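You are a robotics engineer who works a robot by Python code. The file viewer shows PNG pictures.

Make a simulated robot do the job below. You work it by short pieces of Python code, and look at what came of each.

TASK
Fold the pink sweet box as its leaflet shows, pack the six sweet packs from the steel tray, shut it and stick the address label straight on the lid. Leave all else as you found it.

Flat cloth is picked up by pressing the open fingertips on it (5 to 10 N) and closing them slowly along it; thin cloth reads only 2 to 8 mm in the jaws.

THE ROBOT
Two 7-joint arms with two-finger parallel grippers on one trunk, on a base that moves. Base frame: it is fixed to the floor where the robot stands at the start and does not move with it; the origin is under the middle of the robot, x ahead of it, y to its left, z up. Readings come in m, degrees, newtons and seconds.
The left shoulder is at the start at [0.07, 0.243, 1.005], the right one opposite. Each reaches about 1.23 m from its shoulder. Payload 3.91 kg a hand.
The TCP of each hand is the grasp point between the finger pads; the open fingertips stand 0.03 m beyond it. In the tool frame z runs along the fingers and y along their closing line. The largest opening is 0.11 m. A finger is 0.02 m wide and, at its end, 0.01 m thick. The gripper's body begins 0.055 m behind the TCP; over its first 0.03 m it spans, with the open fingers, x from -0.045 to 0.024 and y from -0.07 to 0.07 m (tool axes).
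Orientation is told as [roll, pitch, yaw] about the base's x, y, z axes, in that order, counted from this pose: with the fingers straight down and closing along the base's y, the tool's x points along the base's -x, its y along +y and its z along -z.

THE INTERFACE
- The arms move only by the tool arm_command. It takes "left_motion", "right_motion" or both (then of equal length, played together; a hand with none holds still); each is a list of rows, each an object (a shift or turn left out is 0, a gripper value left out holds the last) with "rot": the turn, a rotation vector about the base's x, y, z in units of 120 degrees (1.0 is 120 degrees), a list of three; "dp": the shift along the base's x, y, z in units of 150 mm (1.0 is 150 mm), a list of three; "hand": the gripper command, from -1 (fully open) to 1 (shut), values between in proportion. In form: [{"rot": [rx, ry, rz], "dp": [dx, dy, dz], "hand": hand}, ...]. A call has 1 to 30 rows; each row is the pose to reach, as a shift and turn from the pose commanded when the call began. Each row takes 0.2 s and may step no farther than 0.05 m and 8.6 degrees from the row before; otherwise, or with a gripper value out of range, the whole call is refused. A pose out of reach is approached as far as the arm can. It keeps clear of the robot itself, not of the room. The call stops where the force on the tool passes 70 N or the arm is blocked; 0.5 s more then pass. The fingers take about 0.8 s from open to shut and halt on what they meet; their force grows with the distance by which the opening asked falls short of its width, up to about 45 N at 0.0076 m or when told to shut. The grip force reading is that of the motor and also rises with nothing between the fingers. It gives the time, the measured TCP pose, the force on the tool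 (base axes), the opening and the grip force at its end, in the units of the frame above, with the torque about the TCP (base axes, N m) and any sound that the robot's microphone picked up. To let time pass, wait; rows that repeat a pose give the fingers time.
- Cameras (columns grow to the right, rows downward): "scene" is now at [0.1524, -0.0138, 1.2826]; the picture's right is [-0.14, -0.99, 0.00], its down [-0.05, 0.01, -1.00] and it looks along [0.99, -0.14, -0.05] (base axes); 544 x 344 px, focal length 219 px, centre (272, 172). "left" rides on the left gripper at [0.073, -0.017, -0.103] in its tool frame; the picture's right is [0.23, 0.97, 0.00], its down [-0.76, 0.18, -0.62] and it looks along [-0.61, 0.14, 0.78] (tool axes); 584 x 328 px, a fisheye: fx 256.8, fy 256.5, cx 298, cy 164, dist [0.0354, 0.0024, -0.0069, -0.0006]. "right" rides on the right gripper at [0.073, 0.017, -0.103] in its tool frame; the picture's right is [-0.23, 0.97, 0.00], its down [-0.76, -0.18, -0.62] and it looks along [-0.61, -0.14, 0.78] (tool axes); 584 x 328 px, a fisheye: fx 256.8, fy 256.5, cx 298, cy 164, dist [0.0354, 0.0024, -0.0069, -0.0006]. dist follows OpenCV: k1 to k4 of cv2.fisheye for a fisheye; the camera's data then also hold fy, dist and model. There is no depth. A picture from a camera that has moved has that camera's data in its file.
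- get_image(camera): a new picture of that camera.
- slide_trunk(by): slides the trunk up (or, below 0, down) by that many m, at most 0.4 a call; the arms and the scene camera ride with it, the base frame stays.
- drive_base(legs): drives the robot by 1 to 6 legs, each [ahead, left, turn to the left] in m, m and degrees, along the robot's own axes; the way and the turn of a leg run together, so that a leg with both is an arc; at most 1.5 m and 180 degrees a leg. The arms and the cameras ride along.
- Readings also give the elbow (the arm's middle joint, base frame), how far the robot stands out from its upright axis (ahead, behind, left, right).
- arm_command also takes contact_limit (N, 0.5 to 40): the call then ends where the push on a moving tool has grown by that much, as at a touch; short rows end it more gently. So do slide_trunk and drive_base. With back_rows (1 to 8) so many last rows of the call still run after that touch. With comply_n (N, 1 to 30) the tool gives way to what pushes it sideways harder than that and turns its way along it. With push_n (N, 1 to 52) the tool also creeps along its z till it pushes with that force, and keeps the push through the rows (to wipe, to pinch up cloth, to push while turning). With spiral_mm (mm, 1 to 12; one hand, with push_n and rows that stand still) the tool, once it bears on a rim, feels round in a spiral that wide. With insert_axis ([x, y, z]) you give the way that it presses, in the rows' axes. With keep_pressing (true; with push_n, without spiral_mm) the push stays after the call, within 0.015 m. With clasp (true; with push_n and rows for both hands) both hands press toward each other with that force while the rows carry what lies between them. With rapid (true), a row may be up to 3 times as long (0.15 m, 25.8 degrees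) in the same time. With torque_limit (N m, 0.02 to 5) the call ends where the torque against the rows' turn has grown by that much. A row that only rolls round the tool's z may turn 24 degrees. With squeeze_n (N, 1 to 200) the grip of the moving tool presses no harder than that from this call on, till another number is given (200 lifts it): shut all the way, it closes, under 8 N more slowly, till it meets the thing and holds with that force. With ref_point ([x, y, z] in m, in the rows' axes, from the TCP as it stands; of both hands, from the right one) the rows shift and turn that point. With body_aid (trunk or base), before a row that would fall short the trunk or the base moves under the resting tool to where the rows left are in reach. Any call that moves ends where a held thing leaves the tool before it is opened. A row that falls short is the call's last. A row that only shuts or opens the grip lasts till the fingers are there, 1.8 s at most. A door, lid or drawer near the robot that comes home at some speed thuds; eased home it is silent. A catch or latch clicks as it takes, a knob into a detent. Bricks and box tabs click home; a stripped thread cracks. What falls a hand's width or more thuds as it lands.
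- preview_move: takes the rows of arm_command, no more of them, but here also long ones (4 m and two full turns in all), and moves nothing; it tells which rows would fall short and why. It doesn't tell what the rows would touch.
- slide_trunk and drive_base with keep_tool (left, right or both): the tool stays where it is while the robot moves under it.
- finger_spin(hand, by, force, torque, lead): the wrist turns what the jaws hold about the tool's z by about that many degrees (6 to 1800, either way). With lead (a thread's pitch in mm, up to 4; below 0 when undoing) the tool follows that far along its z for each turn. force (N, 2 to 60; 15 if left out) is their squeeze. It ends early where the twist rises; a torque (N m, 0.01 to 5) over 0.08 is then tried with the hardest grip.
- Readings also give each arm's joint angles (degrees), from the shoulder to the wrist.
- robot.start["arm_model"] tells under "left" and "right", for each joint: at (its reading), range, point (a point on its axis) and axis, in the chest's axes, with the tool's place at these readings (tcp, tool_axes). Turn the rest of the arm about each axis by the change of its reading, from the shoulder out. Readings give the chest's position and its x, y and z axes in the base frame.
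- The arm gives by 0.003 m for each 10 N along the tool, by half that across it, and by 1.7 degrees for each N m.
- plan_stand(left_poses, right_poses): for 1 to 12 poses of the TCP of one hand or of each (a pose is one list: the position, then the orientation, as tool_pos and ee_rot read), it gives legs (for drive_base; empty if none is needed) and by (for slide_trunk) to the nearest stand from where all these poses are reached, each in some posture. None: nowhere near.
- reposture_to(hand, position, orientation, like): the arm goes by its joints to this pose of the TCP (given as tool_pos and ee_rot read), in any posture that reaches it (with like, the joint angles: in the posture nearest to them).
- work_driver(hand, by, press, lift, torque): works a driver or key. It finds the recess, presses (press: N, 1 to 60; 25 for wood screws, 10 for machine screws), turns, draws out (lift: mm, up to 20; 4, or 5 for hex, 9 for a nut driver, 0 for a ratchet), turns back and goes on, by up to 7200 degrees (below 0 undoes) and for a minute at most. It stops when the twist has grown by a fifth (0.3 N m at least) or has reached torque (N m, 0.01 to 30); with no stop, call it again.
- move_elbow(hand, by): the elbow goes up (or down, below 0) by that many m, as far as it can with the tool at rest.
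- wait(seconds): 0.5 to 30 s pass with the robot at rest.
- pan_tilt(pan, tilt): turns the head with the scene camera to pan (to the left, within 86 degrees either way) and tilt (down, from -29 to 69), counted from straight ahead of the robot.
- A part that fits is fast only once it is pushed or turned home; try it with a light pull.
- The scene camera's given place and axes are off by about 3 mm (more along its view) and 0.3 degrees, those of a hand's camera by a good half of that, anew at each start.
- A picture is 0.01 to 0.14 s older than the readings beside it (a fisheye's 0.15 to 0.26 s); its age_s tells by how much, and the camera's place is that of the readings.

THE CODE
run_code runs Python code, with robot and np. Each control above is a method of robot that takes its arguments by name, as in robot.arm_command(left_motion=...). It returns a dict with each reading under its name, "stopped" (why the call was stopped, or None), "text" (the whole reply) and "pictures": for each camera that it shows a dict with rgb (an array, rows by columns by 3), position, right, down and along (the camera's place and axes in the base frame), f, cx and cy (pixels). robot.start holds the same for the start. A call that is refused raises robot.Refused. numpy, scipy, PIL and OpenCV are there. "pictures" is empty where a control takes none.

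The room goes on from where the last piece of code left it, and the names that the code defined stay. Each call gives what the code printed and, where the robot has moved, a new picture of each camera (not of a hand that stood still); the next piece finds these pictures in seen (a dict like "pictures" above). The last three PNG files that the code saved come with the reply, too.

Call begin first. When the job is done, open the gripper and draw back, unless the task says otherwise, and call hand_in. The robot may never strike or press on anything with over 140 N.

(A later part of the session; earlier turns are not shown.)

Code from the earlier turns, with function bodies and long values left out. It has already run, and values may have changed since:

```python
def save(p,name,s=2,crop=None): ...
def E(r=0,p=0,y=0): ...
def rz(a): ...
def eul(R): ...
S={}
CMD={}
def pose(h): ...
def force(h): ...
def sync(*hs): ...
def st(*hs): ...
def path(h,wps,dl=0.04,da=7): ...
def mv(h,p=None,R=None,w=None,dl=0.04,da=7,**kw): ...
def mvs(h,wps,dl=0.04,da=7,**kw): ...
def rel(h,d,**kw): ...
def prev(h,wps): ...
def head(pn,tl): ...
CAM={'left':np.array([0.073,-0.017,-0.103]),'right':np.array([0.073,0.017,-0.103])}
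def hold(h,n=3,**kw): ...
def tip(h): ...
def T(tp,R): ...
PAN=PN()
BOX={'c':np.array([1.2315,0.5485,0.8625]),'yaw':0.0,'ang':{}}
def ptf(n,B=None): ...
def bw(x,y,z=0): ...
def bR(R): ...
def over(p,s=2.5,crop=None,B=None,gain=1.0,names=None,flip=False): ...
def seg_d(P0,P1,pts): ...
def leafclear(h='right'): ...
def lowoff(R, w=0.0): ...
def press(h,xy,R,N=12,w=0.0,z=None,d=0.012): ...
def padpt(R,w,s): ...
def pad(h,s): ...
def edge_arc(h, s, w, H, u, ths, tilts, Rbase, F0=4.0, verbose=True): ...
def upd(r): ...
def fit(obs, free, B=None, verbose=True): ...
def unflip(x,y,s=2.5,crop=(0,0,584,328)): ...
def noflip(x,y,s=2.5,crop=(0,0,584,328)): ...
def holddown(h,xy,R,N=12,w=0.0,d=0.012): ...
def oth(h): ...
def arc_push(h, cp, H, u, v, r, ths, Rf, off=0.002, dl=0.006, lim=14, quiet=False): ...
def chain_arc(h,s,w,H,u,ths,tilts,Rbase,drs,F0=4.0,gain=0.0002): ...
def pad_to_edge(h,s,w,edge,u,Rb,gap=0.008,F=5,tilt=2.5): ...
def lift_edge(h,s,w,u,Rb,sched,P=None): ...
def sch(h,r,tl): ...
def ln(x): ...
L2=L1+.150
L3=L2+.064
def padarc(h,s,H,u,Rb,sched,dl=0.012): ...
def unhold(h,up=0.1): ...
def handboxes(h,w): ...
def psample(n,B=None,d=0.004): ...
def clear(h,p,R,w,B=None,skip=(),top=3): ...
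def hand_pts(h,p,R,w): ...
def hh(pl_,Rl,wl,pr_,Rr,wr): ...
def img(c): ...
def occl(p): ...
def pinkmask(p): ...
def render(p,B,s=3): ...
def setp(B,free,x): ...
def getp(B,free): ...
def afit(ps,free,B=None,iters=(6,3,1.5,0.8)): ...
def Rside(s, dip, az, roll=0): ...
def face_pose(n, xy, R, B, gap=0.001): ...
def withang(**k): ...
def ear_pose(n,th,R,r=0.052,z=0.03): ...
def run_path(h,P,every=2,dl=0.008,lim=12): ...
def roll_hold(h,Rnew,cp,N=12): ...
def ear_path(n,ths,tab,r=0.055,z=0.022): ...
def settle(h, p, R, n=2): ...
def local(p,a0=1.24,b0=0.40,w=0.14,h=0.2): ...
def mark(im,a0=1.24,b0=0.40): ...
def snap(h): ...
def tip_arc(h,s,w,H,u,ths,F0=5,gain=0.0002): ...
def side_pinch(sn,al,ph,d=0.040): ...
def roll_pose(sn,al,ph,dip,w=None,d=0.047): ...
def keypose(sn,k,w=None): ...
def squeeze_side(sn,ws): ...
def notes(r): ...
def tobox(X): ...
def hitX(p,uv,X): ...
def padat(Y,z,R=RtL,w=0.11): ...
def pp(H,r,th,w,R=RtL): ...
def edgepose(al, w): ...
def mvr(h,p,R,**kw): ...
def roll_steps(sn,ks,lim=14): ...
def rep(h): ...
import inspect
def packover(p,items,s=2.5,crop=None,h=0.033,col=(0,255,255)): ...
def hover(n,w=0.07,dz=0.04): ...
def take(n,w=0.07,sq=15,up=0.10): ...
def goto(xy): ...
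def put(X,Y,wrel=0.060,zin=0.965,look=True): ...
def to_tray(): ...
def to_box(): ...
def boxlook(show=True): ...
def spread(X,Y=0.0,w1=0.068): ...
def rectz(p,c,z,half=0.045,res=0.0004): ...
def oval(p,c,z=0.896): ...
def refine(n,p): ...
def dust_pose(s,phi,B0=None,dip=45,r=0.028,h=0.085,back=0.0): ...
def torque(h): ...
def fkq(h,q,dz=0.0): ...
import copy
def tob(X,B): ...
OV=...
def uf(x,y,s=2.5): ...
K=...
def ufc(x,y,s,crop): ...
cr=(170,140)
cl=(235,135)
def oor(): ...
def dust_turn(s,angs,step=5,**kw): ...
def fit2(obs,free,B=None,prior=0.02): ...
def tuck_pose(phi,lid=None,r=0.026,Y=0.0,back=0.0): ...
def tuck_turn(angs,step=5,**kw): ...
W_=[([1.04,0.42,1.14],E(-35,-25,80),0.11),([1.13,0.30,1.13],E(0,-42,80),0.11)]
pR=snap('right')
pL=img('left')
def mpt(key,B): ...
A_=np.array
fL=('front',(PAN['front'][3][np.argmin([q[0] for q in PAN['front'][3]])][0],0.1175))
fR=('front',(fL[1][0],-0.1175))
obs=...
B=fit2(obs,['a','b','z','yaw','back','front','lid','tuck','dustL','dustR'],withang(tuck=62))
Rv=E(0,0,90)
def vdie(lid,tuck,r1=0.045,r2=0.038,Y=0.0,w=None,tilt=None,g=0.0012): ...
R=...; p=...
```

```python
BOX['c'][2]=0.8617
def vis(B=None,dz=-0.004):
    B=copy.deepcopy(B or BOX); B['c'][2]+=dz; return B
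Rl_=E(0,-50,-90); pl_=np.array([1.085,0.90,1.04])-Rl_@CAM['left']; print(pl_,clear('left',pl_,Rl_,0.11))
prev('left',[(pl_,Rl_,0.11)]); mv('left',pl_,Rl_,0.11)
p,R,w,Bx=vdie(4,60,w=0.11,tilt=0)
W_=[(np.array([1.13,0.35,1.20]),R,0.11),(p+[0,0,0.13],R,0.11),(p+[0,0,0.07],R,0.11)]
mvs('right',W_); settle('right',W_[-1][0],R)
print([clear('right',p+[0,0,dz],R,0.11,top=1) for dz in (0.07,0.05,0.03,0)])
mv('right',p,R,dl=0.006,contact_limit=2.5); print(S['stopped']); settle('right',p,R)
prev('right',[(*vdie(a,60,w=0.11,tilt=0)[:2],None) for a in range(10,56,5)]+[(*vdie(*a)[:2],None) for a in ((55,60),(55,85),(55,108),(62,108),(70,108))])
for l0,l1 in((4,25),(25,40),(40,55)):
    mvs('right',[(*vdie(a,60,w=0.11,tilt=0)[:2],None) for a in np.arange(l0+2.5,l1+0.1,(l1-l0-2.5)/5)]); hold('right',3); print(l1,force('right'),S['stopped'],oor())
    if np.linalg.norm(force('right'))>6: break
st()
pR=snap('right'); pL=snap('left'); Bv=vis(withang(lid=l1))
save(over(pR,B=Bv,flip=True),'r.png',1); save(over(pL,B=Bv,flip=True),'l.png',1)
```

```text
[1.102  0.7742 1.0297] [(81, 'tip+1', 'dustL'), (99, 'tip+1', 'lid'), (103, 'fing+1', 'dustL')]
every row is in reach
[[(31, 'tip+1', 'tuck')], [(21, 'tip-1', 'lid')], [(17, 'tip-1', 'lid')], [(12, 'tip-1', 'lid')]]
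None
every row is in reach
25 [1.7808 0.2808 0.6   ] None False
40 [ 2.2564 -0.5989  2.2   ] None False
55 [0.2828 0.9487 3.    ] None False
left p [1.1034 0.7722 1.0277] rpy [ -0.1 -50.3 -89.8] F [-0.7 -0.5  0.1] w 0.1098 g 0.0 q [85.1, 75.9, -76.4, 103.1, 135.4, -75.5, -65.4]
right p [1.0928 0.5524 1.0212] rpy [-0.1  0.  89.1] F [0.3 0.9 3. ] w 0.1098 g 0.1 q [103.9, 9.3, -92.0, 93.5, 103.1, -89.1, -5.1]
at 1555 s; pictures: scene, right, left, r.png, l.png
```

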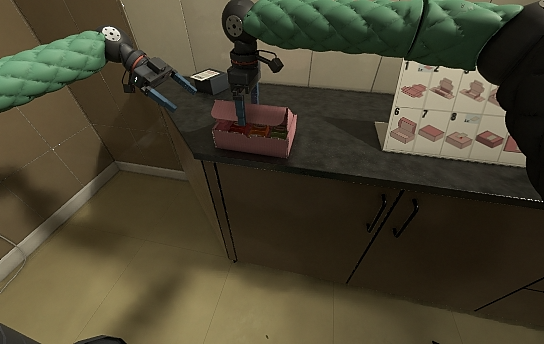

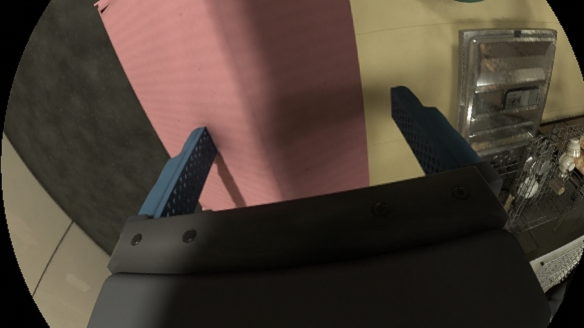

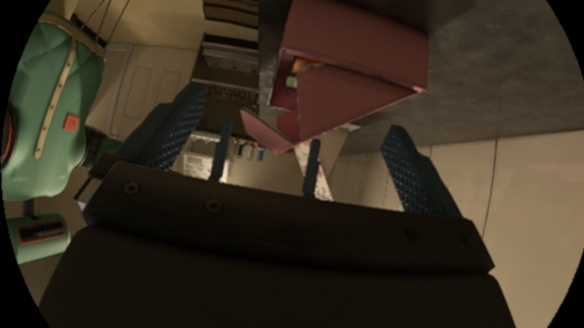

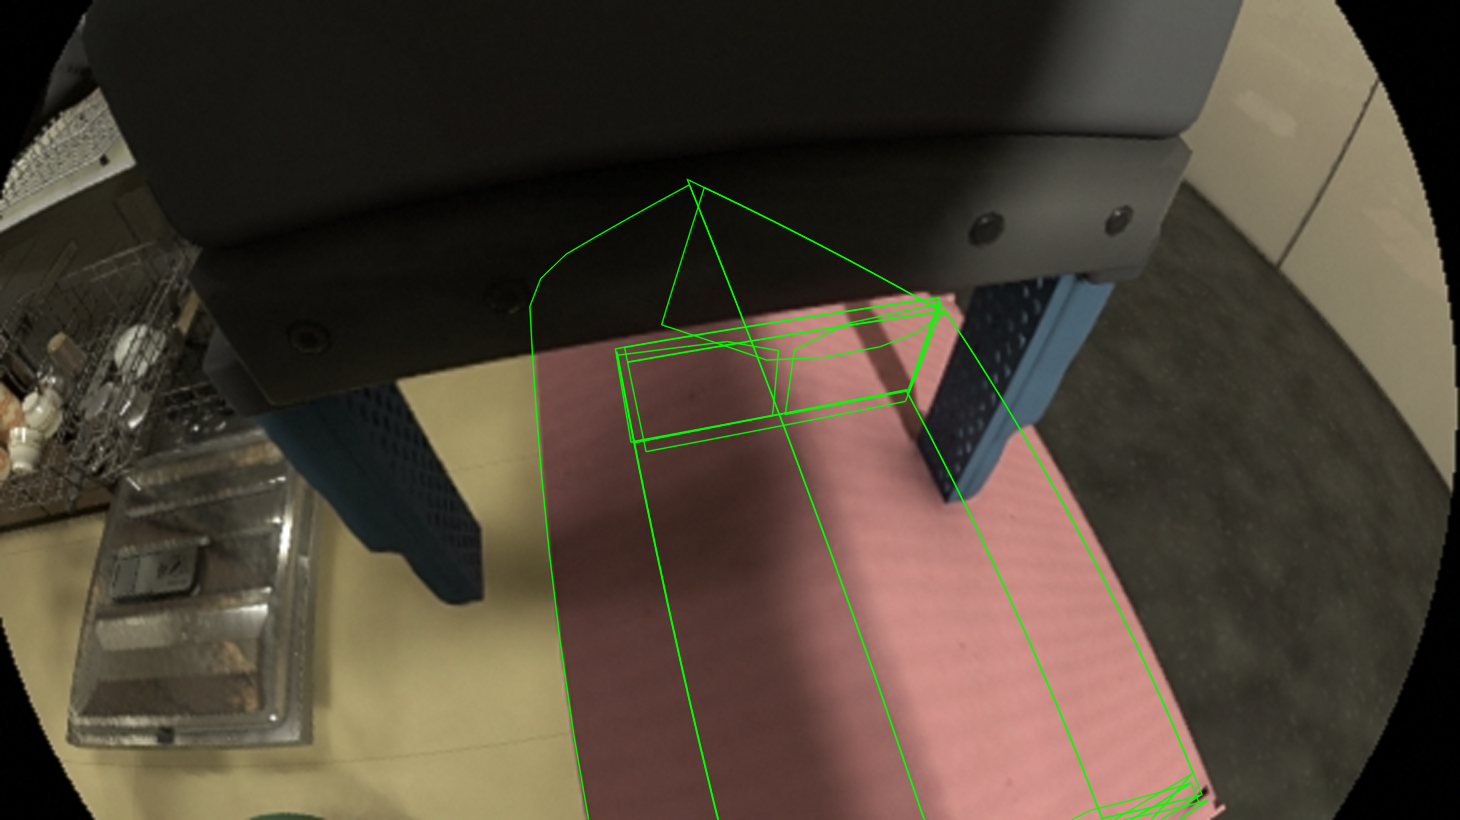

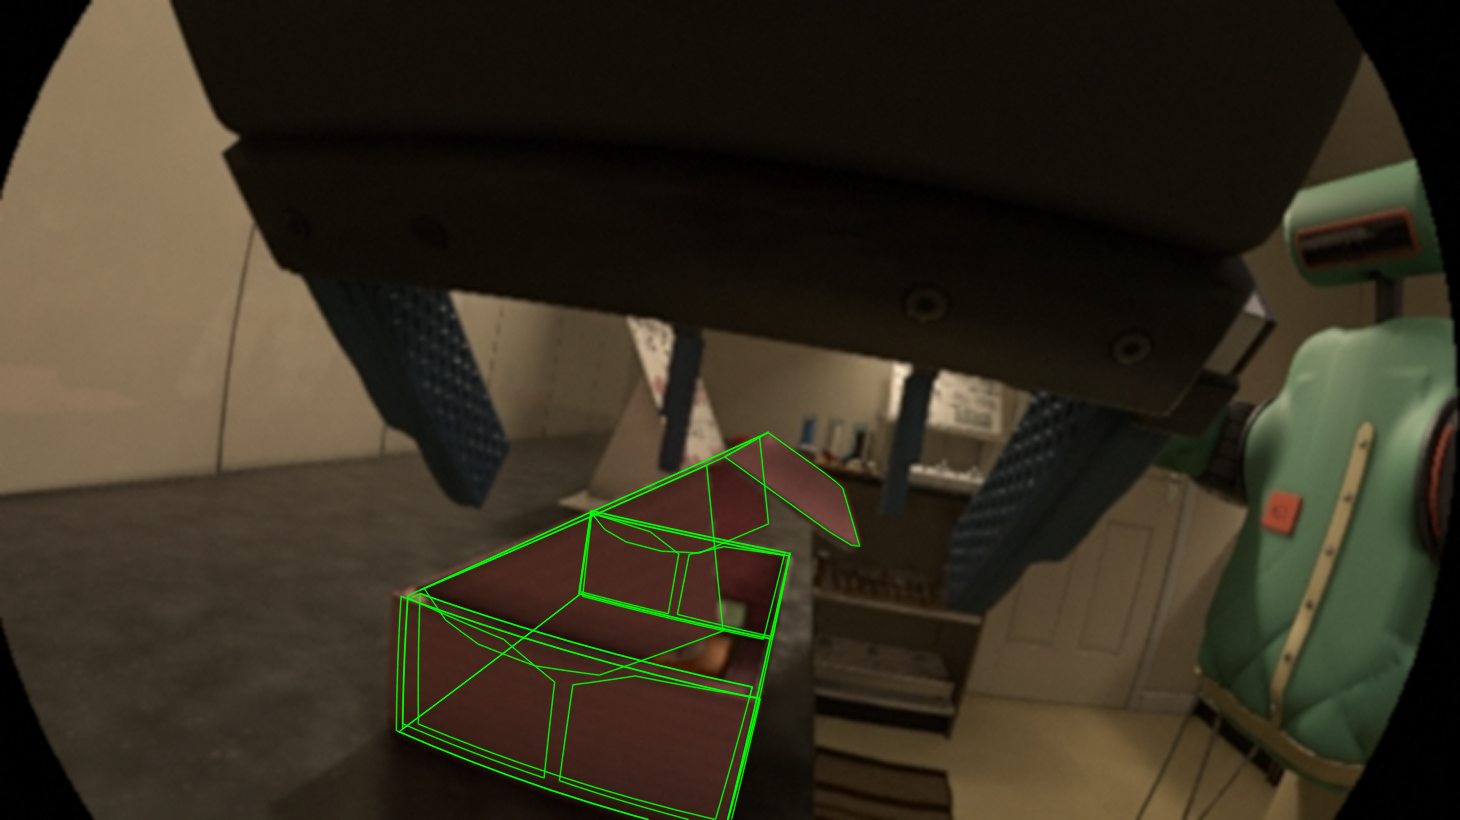

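```python
def seq(states,**kw):
    for s_ in states:
        p,R,w,Bx=vdie(s_[0],s_[1],w=s_[2],tilt=s_[3])
        mvs('right',[(p,R,w)],**kw); hold('right',1)
        if S['stopped'] or oor(): print('stop',S['stopped']); sync('right'); return False
        F=force('right'); print(s_,round(w,4),S['right_width'],'g',S['right_grip_force'],F.round(1))
        if np.linalg.norm(F)>12: return False
    return True
hold('right',1,squeeze_n=200)
ok=seq([(55,60,w,t) for w,t in zip(np.linspace(0.105,0.078,6),np.linspace(-2,-7.7,6))])
if ok: ok=seq([(55,t,None,None) for t in (62,72,81,89)])
pR=snap('right'); pL=img('left'); Bv=vis(withang(lid=55,tuck=89))
save(over(pR,B=Bv,flip=True),'r.png',1); save(over(pL,s=5,B=Bv,flip=True,crop=None)[600:1640,700:2100],'l.png',1)
```

```text
(55, 60, np.float64(0.105), np.float64(-2.0)) 0.105 0.1052 g 0.1 [1.3 1.4 1.6]
(55, 60, np.float64(0.0996), np.float64(-3.14)) 0.0996 0.0993 g 0.1 [-0.3  0.1  2.2]
(55, 60, np.float64(0.09419999999999999), np.float64(-4.28)) 0.0942 0.0942 g 0.2 [-0.9  0.1  1. ]
(55, 60, np.float64(0.08879999999999999), np.float64(-5.42)) 0.0888 0.0892 g 0.7 [ 1.4 -0.1  0.7]
(55, 60, np.float64(0.0834), np.float64(-6.5600000000000005)) 0.0834 0.0836 g 0.1 [-0.7 -0.6  0.8]
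(55, 60, np.float64(0.078), np.float64(-7.7)) 0.078 0.0784 g 0.4 [0.6 0.4 1.6]
(55, 62, None, None) 0.0725 0.0725 g 0.1 [-0.4  0.5  0.9]
(55, 72, None, None) 0.0687 0.0686 g 0.4 [-1.   0.   1.4]
(55, 81, None, None) 0.0648 0.0648 g 1.2 [-2.   1.5  2.1]
(55, 89, None, None) 0.0611 0.0612 g 0.9 [-2.9 -0.8  1.5]
at 1567 s; pictures: scene, right, r.png, l.png
```

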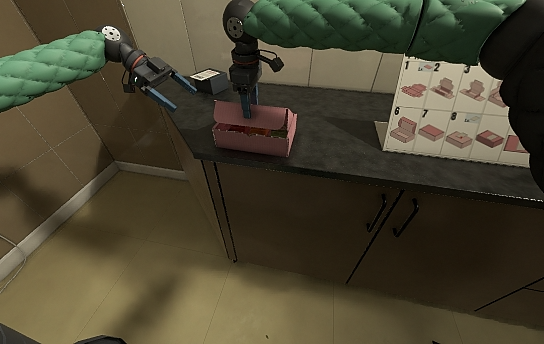

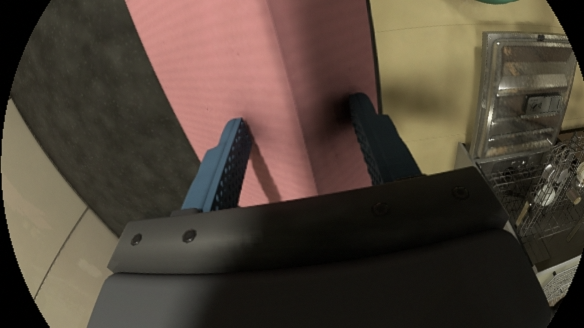

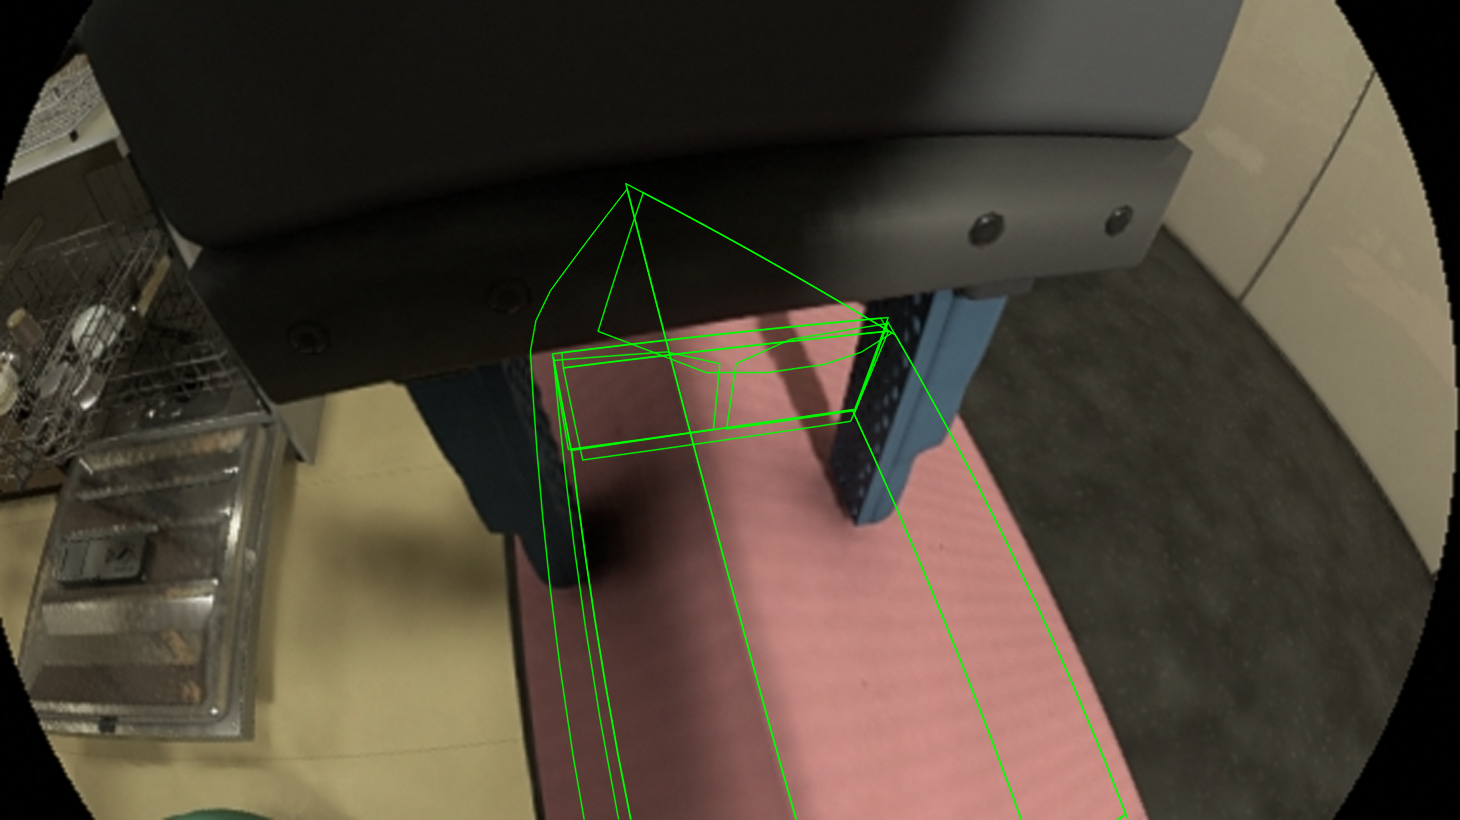

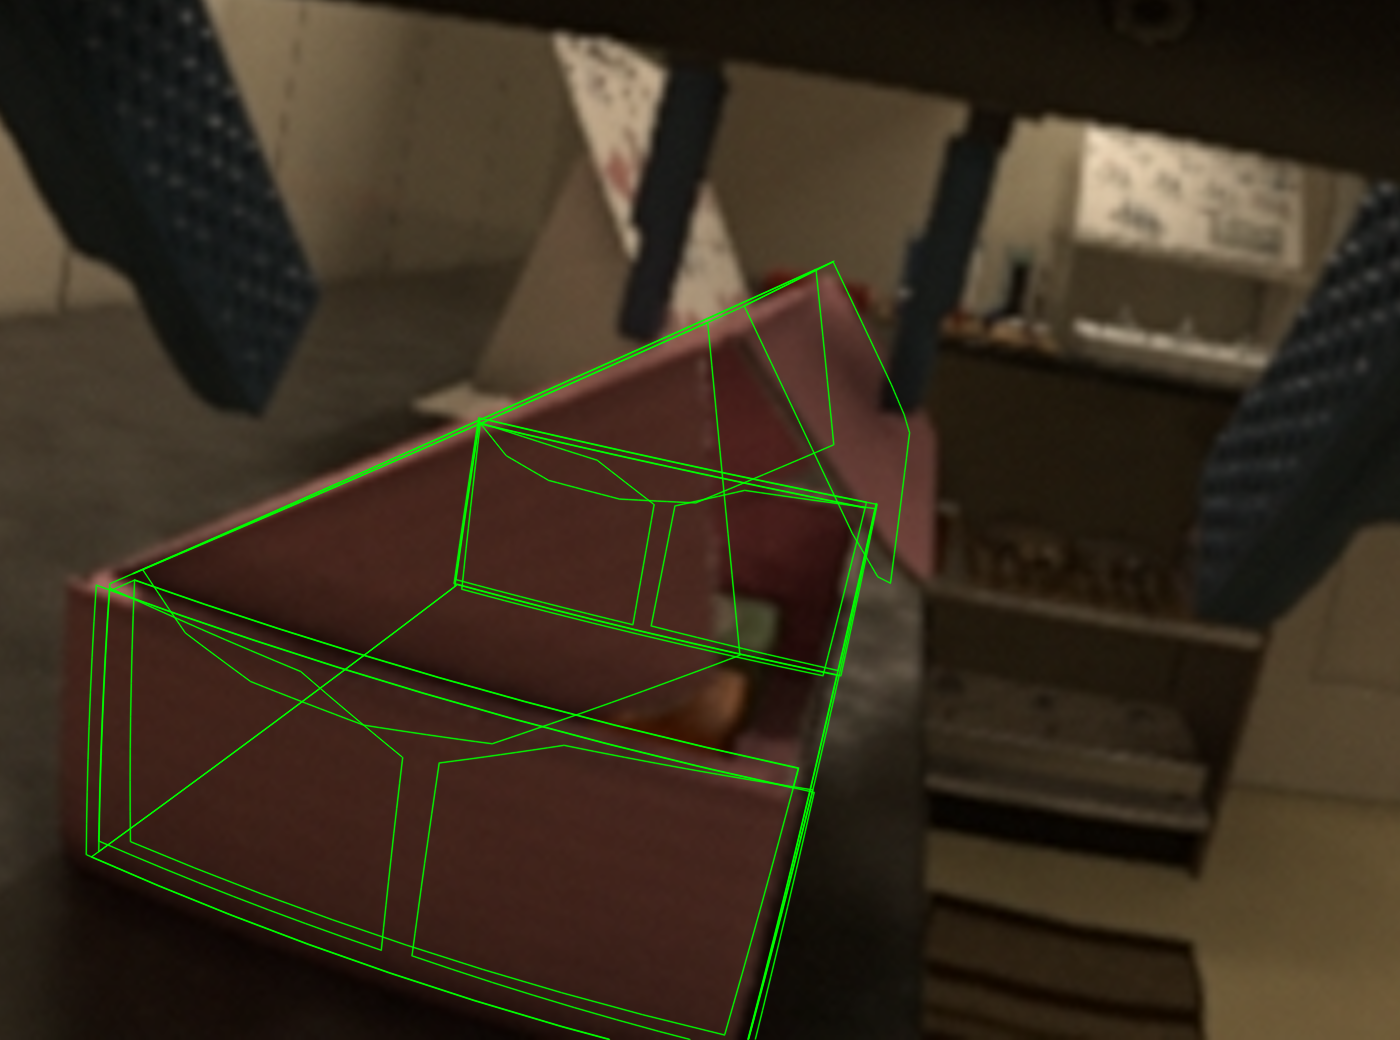

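```python
def u5(x,y): return ufc(x+700,y+600,5,(0,0))
obs=[(pL,K['tcL'],u5(735,325)),(pL,K['tcR'],u5(825,275)),(pL,K['dL1'],u5(715,668)),(pL,K['tL'],u5(918,585)),(pL,K['tR'],u5(932,430)),(pL,A_([0.078,0.1225,0.07]),u5(68,580)),(pL,A_([0.078,0.1225,0.0]),u5(62,850)),(pL,fL,u5(800,795)),(pL,fR,u5(868,500))]
B=fit2(obs,['a','lid','tuck'],vis(withang(lid=57,tuck=78)))
BOX['c'][0]=B['c'][0]; BOX['ang']['lid']=B['ang']['lid']; BOX['ang']['tuck']=B['ang']['tuck']
print('front finger',tob(pad('right',1),BOX),'rear',tob(pad('right',-1),BOX))
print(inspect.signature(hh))
for (pt,yw,w) in((-15,-180,0.10),(-25,-160,0.10),(-30,-135,0.0),(-20,-150,0.0)):
    R=bR(E(0,pt,yw)); tp=bw(0.09,0.0,0.04); p=T(tp,R)
    print(pt,yw,clear('left',p,R,w),[hh(p,R,w,*vdie(l,t)[:3]) for l,t in((55,80),(55,108),(70,108))],hh(p,R,w,*vdie(90,90,w=0.11,tilt=0)[:3]))
    prev('left',[(np.array([1.25,0.78,1.06]),E(0,-35,-115),w),(p+[0.04,0.02,0.06],R,w),(p,R,w)])
```

```text
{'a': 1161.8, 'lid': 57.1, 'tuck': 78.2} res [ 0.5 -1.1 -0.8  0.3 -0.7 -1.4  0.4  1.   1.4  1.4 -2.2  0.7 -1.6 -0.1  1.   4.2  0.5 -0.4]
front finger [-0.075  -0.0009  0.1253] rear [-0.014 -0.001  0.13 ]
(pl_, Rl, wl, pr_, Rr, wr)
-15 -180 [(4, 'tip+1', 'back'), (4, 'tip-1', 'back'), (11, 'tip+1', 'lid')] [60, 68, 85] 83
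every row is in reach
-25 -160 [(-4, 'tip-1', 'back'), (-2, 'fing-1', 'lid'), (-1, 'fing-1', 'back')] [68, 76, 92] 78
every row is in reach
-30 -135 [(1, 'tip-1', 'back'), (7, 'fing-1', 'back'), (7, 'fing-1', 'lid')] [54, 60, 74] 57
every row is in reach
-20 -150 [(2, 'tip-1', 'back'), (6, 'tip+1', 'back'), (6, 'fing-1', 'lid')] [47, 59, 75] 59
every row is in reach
at 1567 s; pictures: scene
```

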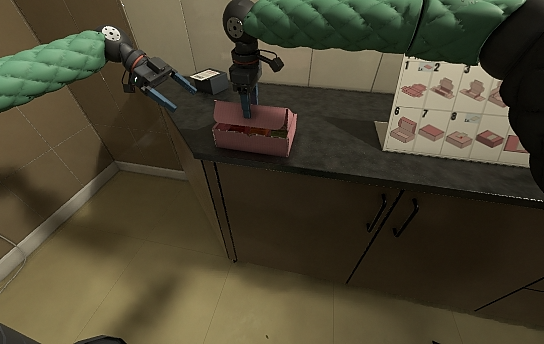

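```python
Rs=bR(E(0,-45,-135)); tps=bw(0.100,0.0,0.042); ps=T(tps,Rs)
W_=[(np.array([1.20,0.80,1.06]),E(0,-45,-105),0.0),(np.array([1.33,0.70,1.0]),Rs,0.0),(ps+[0.03,0.02,0.01],Rs,0.0),(ps,Rs,0.0)]
pr_,Rr_=pose('right')
print([ (clear('left',w_[0],w_[1],0.11 if i<3 else 0.0,top=1)[0][0],hh(w_[0],w_[1],0.05,pr_,Rr_,0.06)) for i,w_ in enumerate(path('left',W_))])
print(clear('left',ps,Rs,0.0))
prev('left',W_)
mvs('left',W_[:2]); st()
_,_,pts,_=fkq('left',S['left_joint angles']); print(pts)
if not oor():
    mvs('left',W_[2:],dl=0.015); settle('left',ps,Rs)
    rel('left',bR(np.eye(3))@np.array([-0.016,0,0]),dl=0.001,contact_limit=2.0); hold('left',3)
    print(tob(tip('left'),BOX),force('left'),force('right'),clear('left',*pose('left'),0.0))
    _,_,pts,_=fkq('left',S['left_joint angles']); print(pts[3],pts[5])
head(14,30)
pS=img('scene'); save(pS,'s.png',6,crop=(190,130,350,240))
```

```text
[(102, 163), (113, 168), (131, 177), (117, 165), (105, 160), (90, 162), (82, 166), (84, 177), (69, 163), (57, 143), (47, 127), (41, 118), (11, 96)]
[(11, 'tip-1', 'back'), (19, 'tip+1', 'back'), (21, 'tip-1', 'lid')]
every row is in reach
left p [1.3301 0.6982 0.9986] rpy [  -0.   -45.5 -135.8] F [ 0.1  0.5 -0.5] w 0.0559 g 0.4 q [92.0, 36.7, -86.3, 51.8, 130.2, -114.7, -109.7]
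right p [1.1149 0.5534 1.0178] rpy [-4.4 -0.3 89. ] F [-2.1 -1.5  2.2] w 0.0612 g 1.5 q [105.1, 8.9, -93.7, 92.8, 99.8, -87.2, -5.5]
[[0.4726 0.5056 1.0861]
 [0.4725 0.5922 1.0859]
 [0.6025 0.6893 1.0898]
 [0.9276 0.8862 1.1022]
 [1.091  0.8808 1.1142]
 [1.4178 0.7932 1.1423]
 [1.39   0.766  1.1035]]
STOPPED stopped in row 12 (left hand): the force on the tool changed by as much as was asked; the commanded pose now lies on the row's line, as far along as the tool got
[ 0.0904 -0.0006  0.0444] [-0.2782  0.3043  1.1   ] [-2.6676 -0.5329  0.3   ] [(2, 'tip-1', 'back'), (9, 'tip+1', 'back'), (12, 'tip-1', 'lid')]
[0.916  0.9028 1.0604] [1.3544 0.6615 1.0696]
at 1579 s; pictures: scene, left, s.png
```

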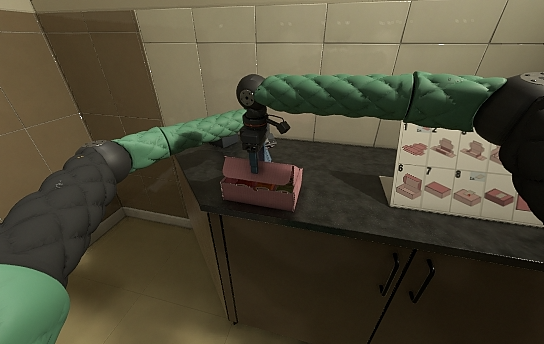

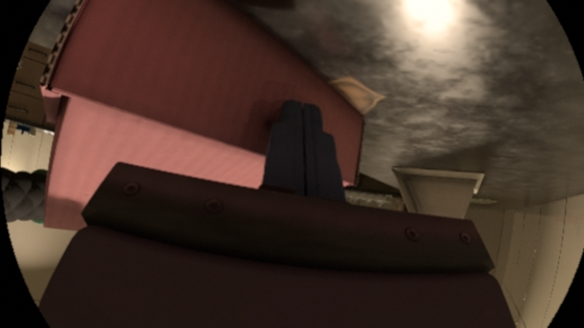

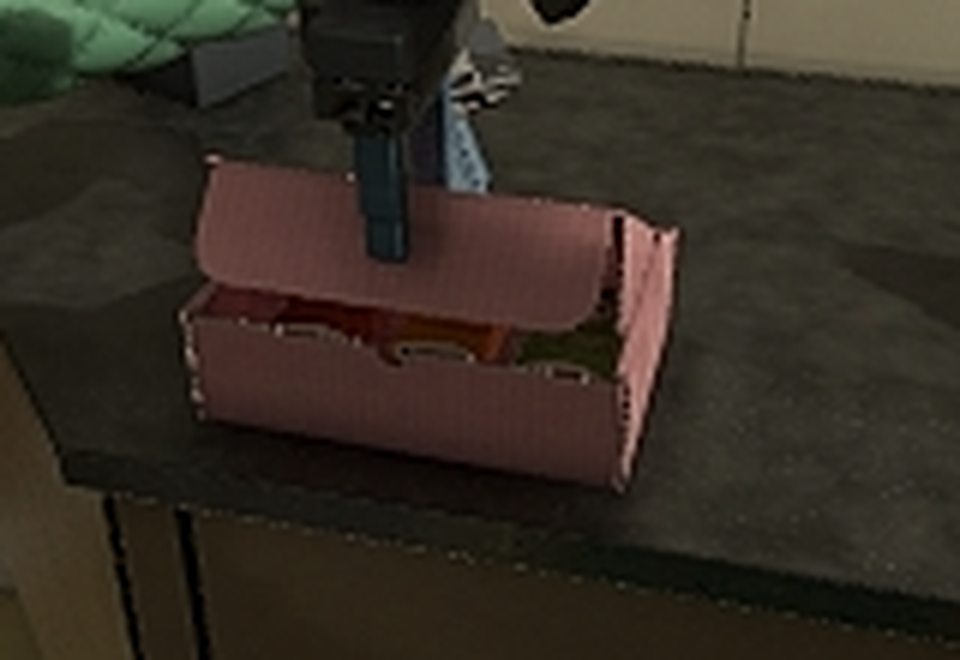

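```python
sync('left'); rel('left',bR(np.eye(3))@np.array([-0.0012,0,0])); hold('left',2); print(force('left'))
vdie.__defaults__=(0.041,0.036,0.0,None,None,0.0012)
print([ (t,round(vdie(56,t)[2],4)) for t in (78,86,94,101,108)])
ok=seq([(56,t,None,None) for t in (87,95,102,109)])
print(force('left'))
pR=snap('right'); pS=img('scene'); Bv=vis(withang(lid=56,tuck=109))
save(over(pR,B=Bv,flip=True),'r.png',1); save(pR['rgb'][::-1,::-1].copy(),'r0.png',2.5); save(pS,'s.png',6,crop=(190,130,350,240))
```

```text
[ 2.2779 -1.2694 -1.    ]
[(78, np.float64(0.0614)), (86, np.float64(0.0581)), (94, np.float64(0.0544)), (101, np.float64(0.051)), (108, np.float64(0.0474))]
(56, 87, None, None) 0.0576 0.0583 g 1.7 [-3.3  0.2  1.8]
(56, 95, None, None) 0.0539 0.0539 g 1.9 [-3.9  0.6  1.2]
(56, 102, None, None) 0.0505 0.0512 g 1.7 [-3.8 -0.5  3. ]
(56, 109, None, None) 0.0468 0.0476 g 2.3 [-3.8 -0.2  1.5]
[ 2.2232 -0.9579 -0.5   ]
at 1585 s; pictures: scene, right, r.png, r0.png, s.png
```

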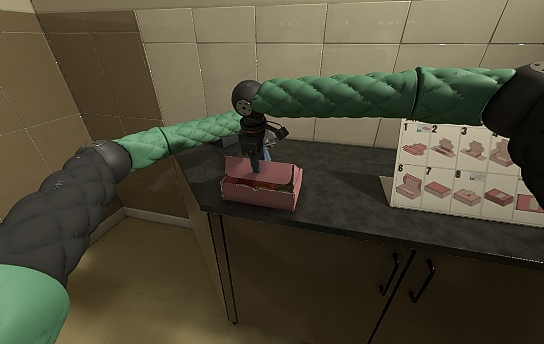

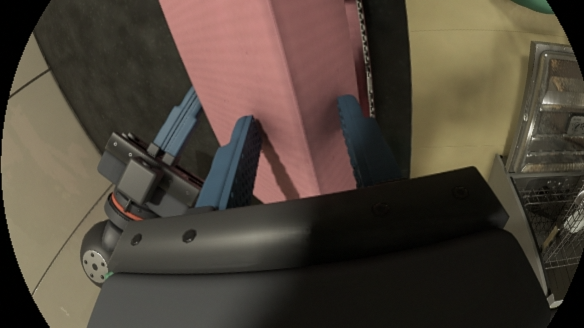

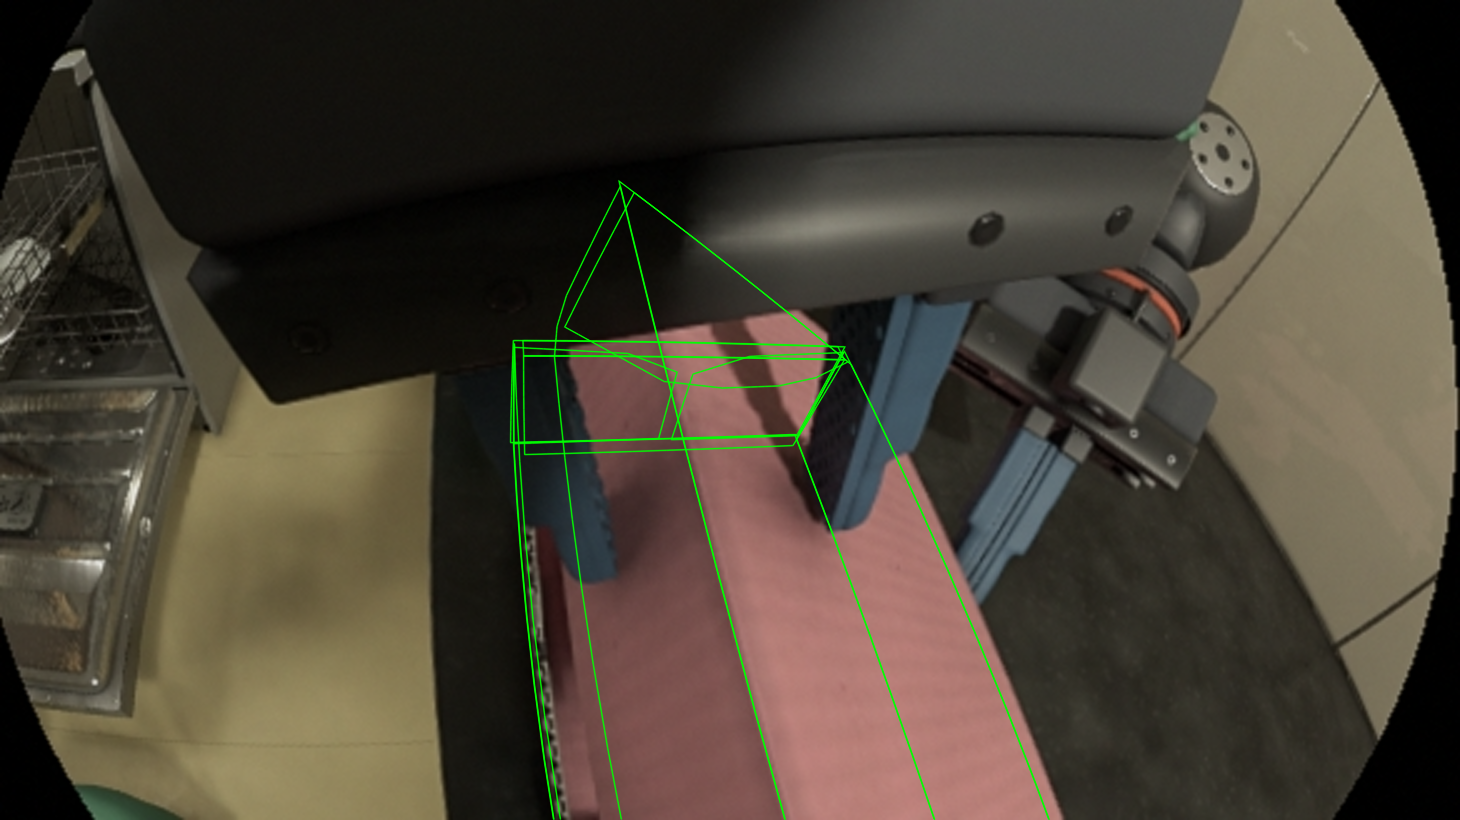

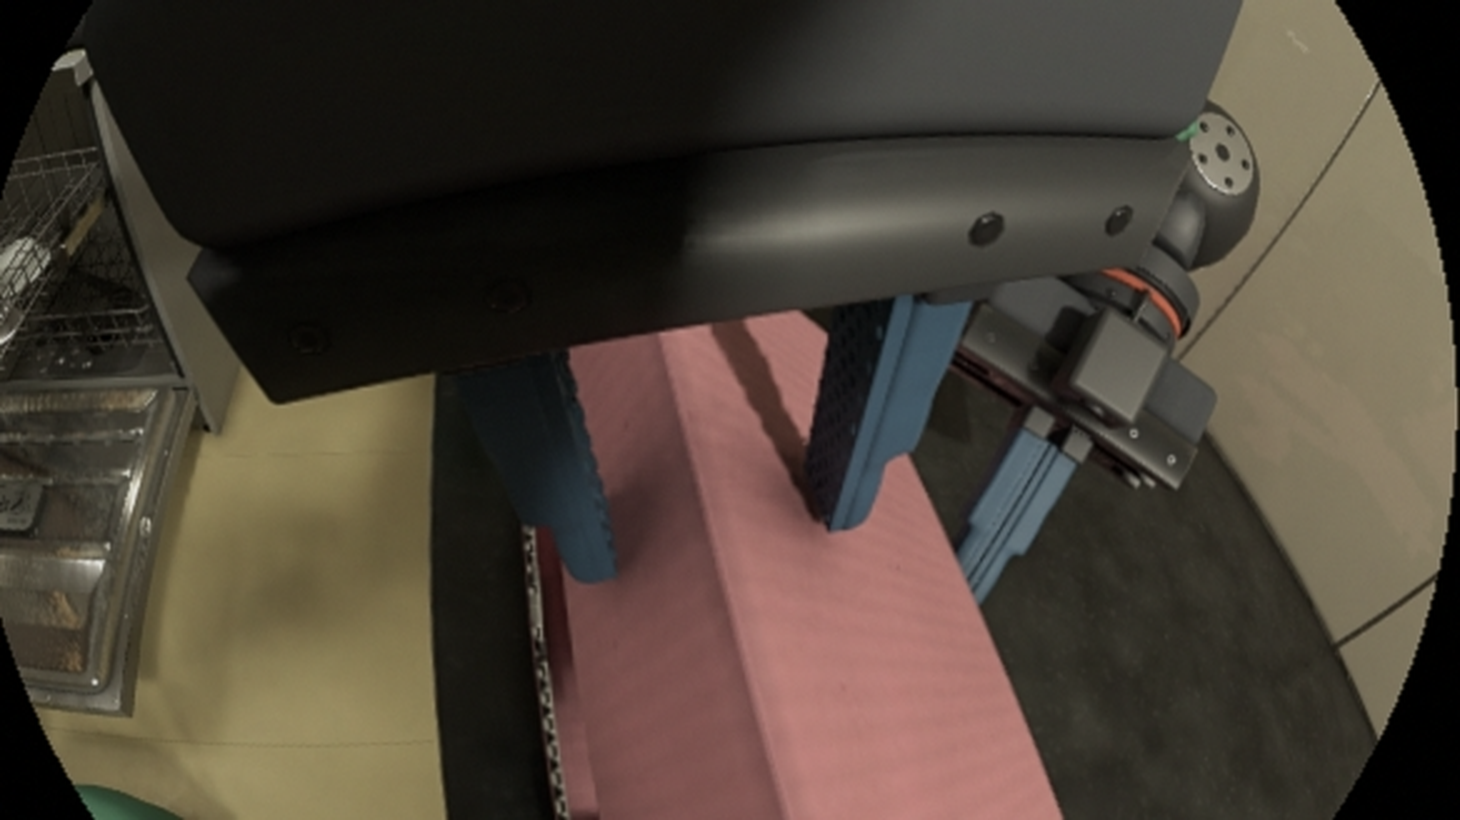

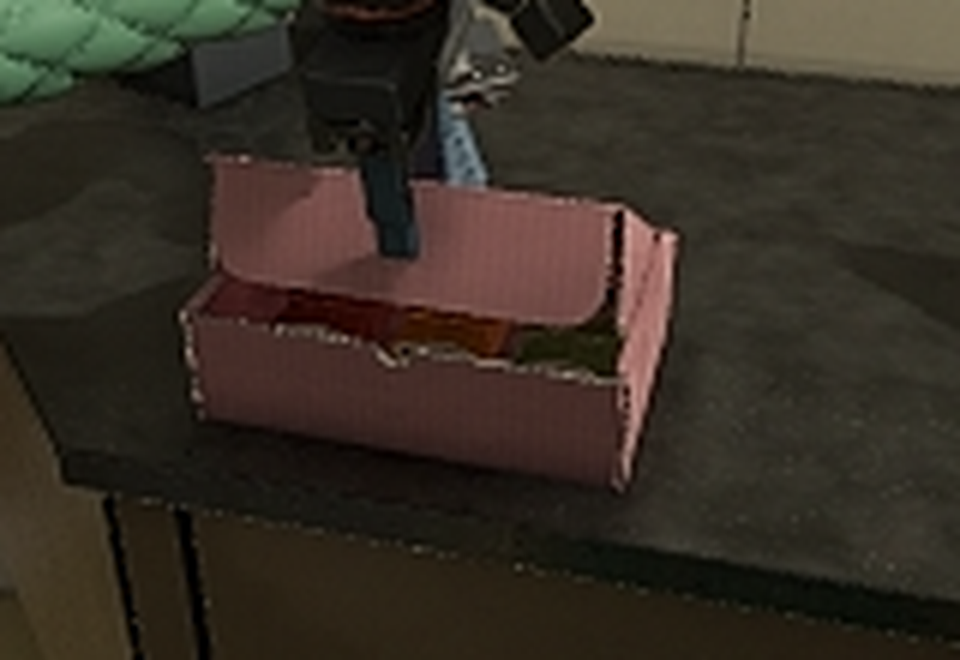

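```python
mvs('right',[(*vdie(l,109)[:2],None) for l in (57.5,59,60.5,62)]); hold('right',3); print(force('right'),force('left'))
pR=snap('right'); pS=img('scene'); Bv=vis(withang(lid=62,tuck=109))
save(over(pR,B=Bv,flip=True),'r.png',1); save(pR['rgb'][::-1,::-1].copy(),'r0.png',5,crop=(170,150,370,328)); save(pS,'s.png',6,crop=(190,130,350,240))
```

```text
[-2.6272 -0.3974  2.    ] [ 1.567  -1.4264  0.    ]
at 1588 s; pictures: scene, right, r.png, r0.png, s.png
```

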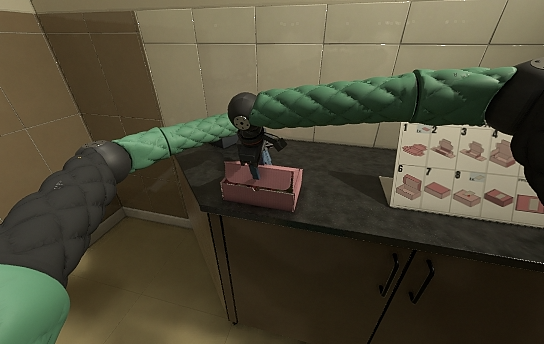

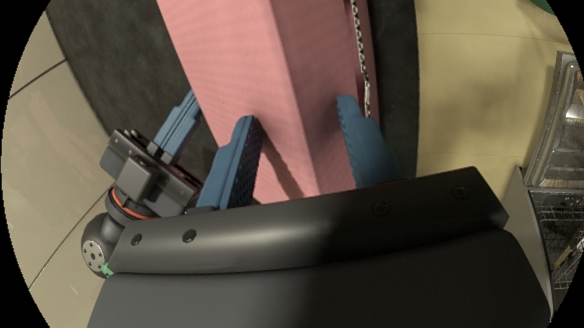

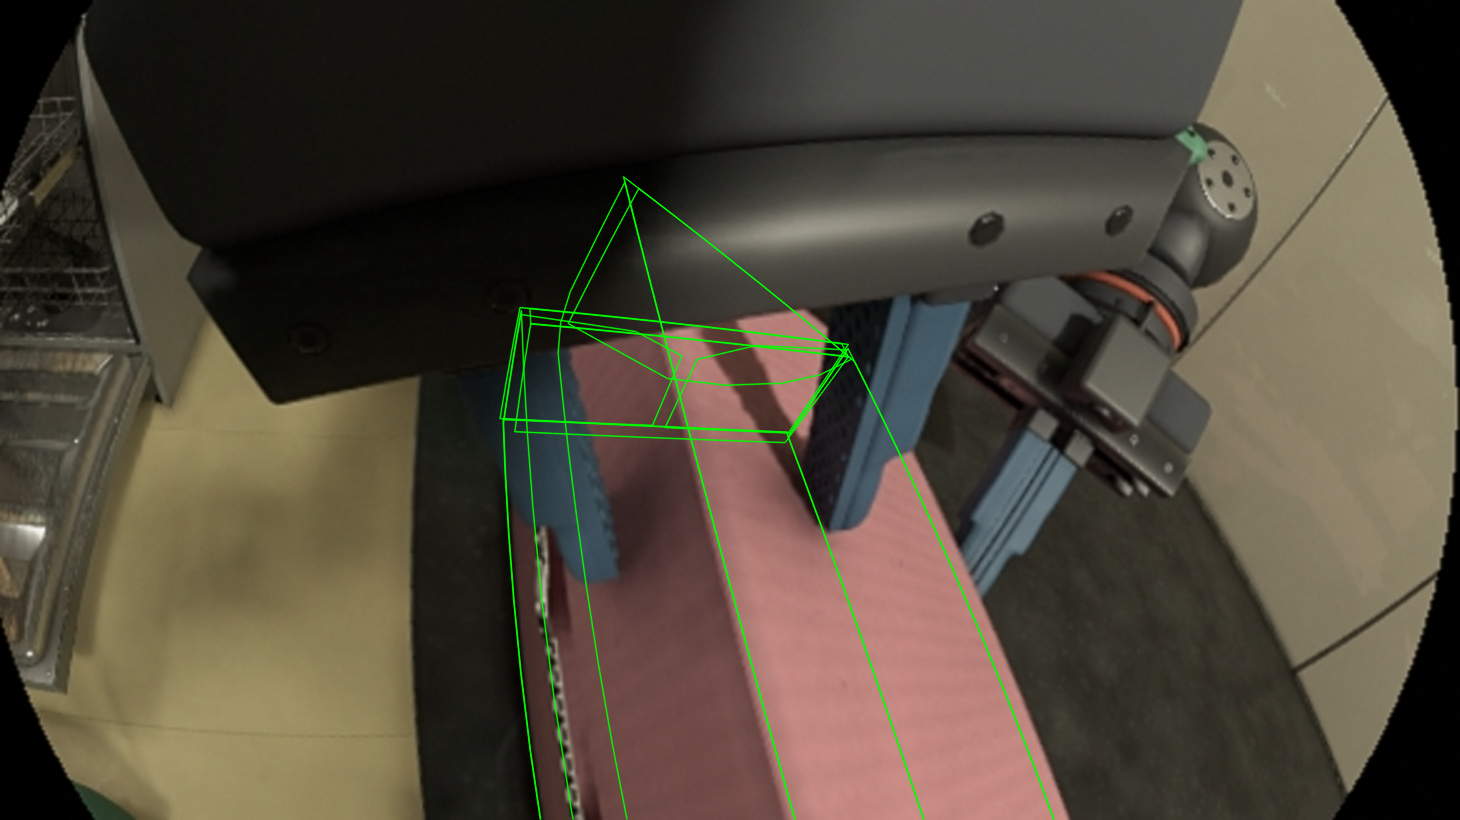

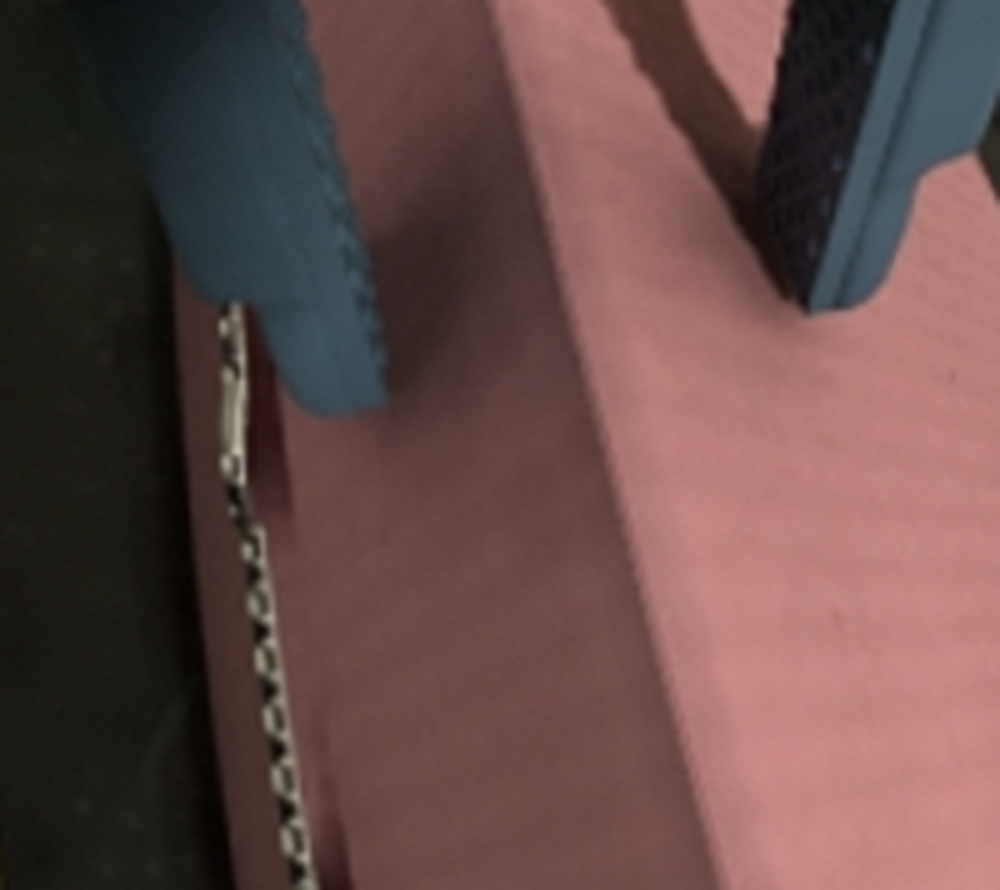

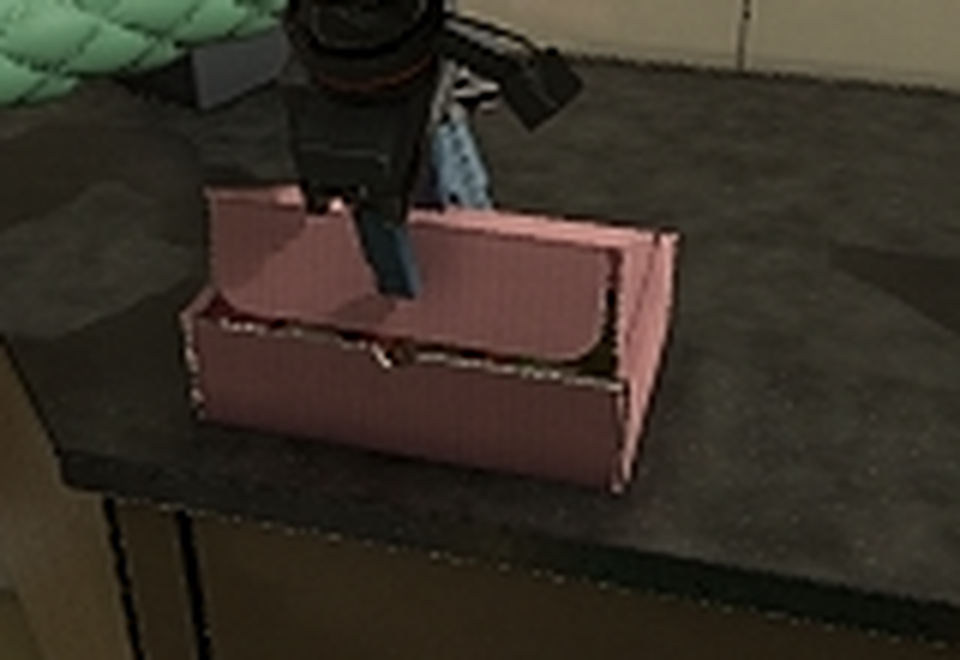

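```python
for l in (64,66,68,70):
    mvs('right',[(*vdie(a,109)[:2],None) for a in (l-1,l)],contact_limit=4); hold('right',3); print(l,force('right'),force('left'),S['stopped'],tob(pad('right',1),BOX))
    if S['stopped'] or force('right')[2]>6: break
pR=snap('right'); pS=img('scene'); Bv=vis(withang(lid=l,tuck=105))
save(over(pR,B=Bv,flip=True),'r.png',1); save(pR['rgb'][::-1,::-1].copy(),'r0.png',5,crop=(170,150,370,328)); save(pS,'s.png',6,crop=(190,130,350,240))
```

```text
64 [-2.304   0.6868  1.6   ] [ 1.3553 -0.404   0.4   ] None [-0.0672  0.      0.1001]
66 [-2.9836 -1.8406  1.7   ] [ 1.7404  0.1452 -0.9   ] None [-0.0668  0.0009  0.0949]
68 [-2.6988  1.8375  3.7   ] [ 1.9189 -1.2361  0.5   ] None [-0.0681 -0.      0.0907]
70 [-3.7661  0.2373  1.6   ] [ 1.5905  0.6326 -1.    ] None [-0.0667  0.0006  0.0863]
at 1595 s; pictures: scene, right, r.png, r0.png, s.png
```

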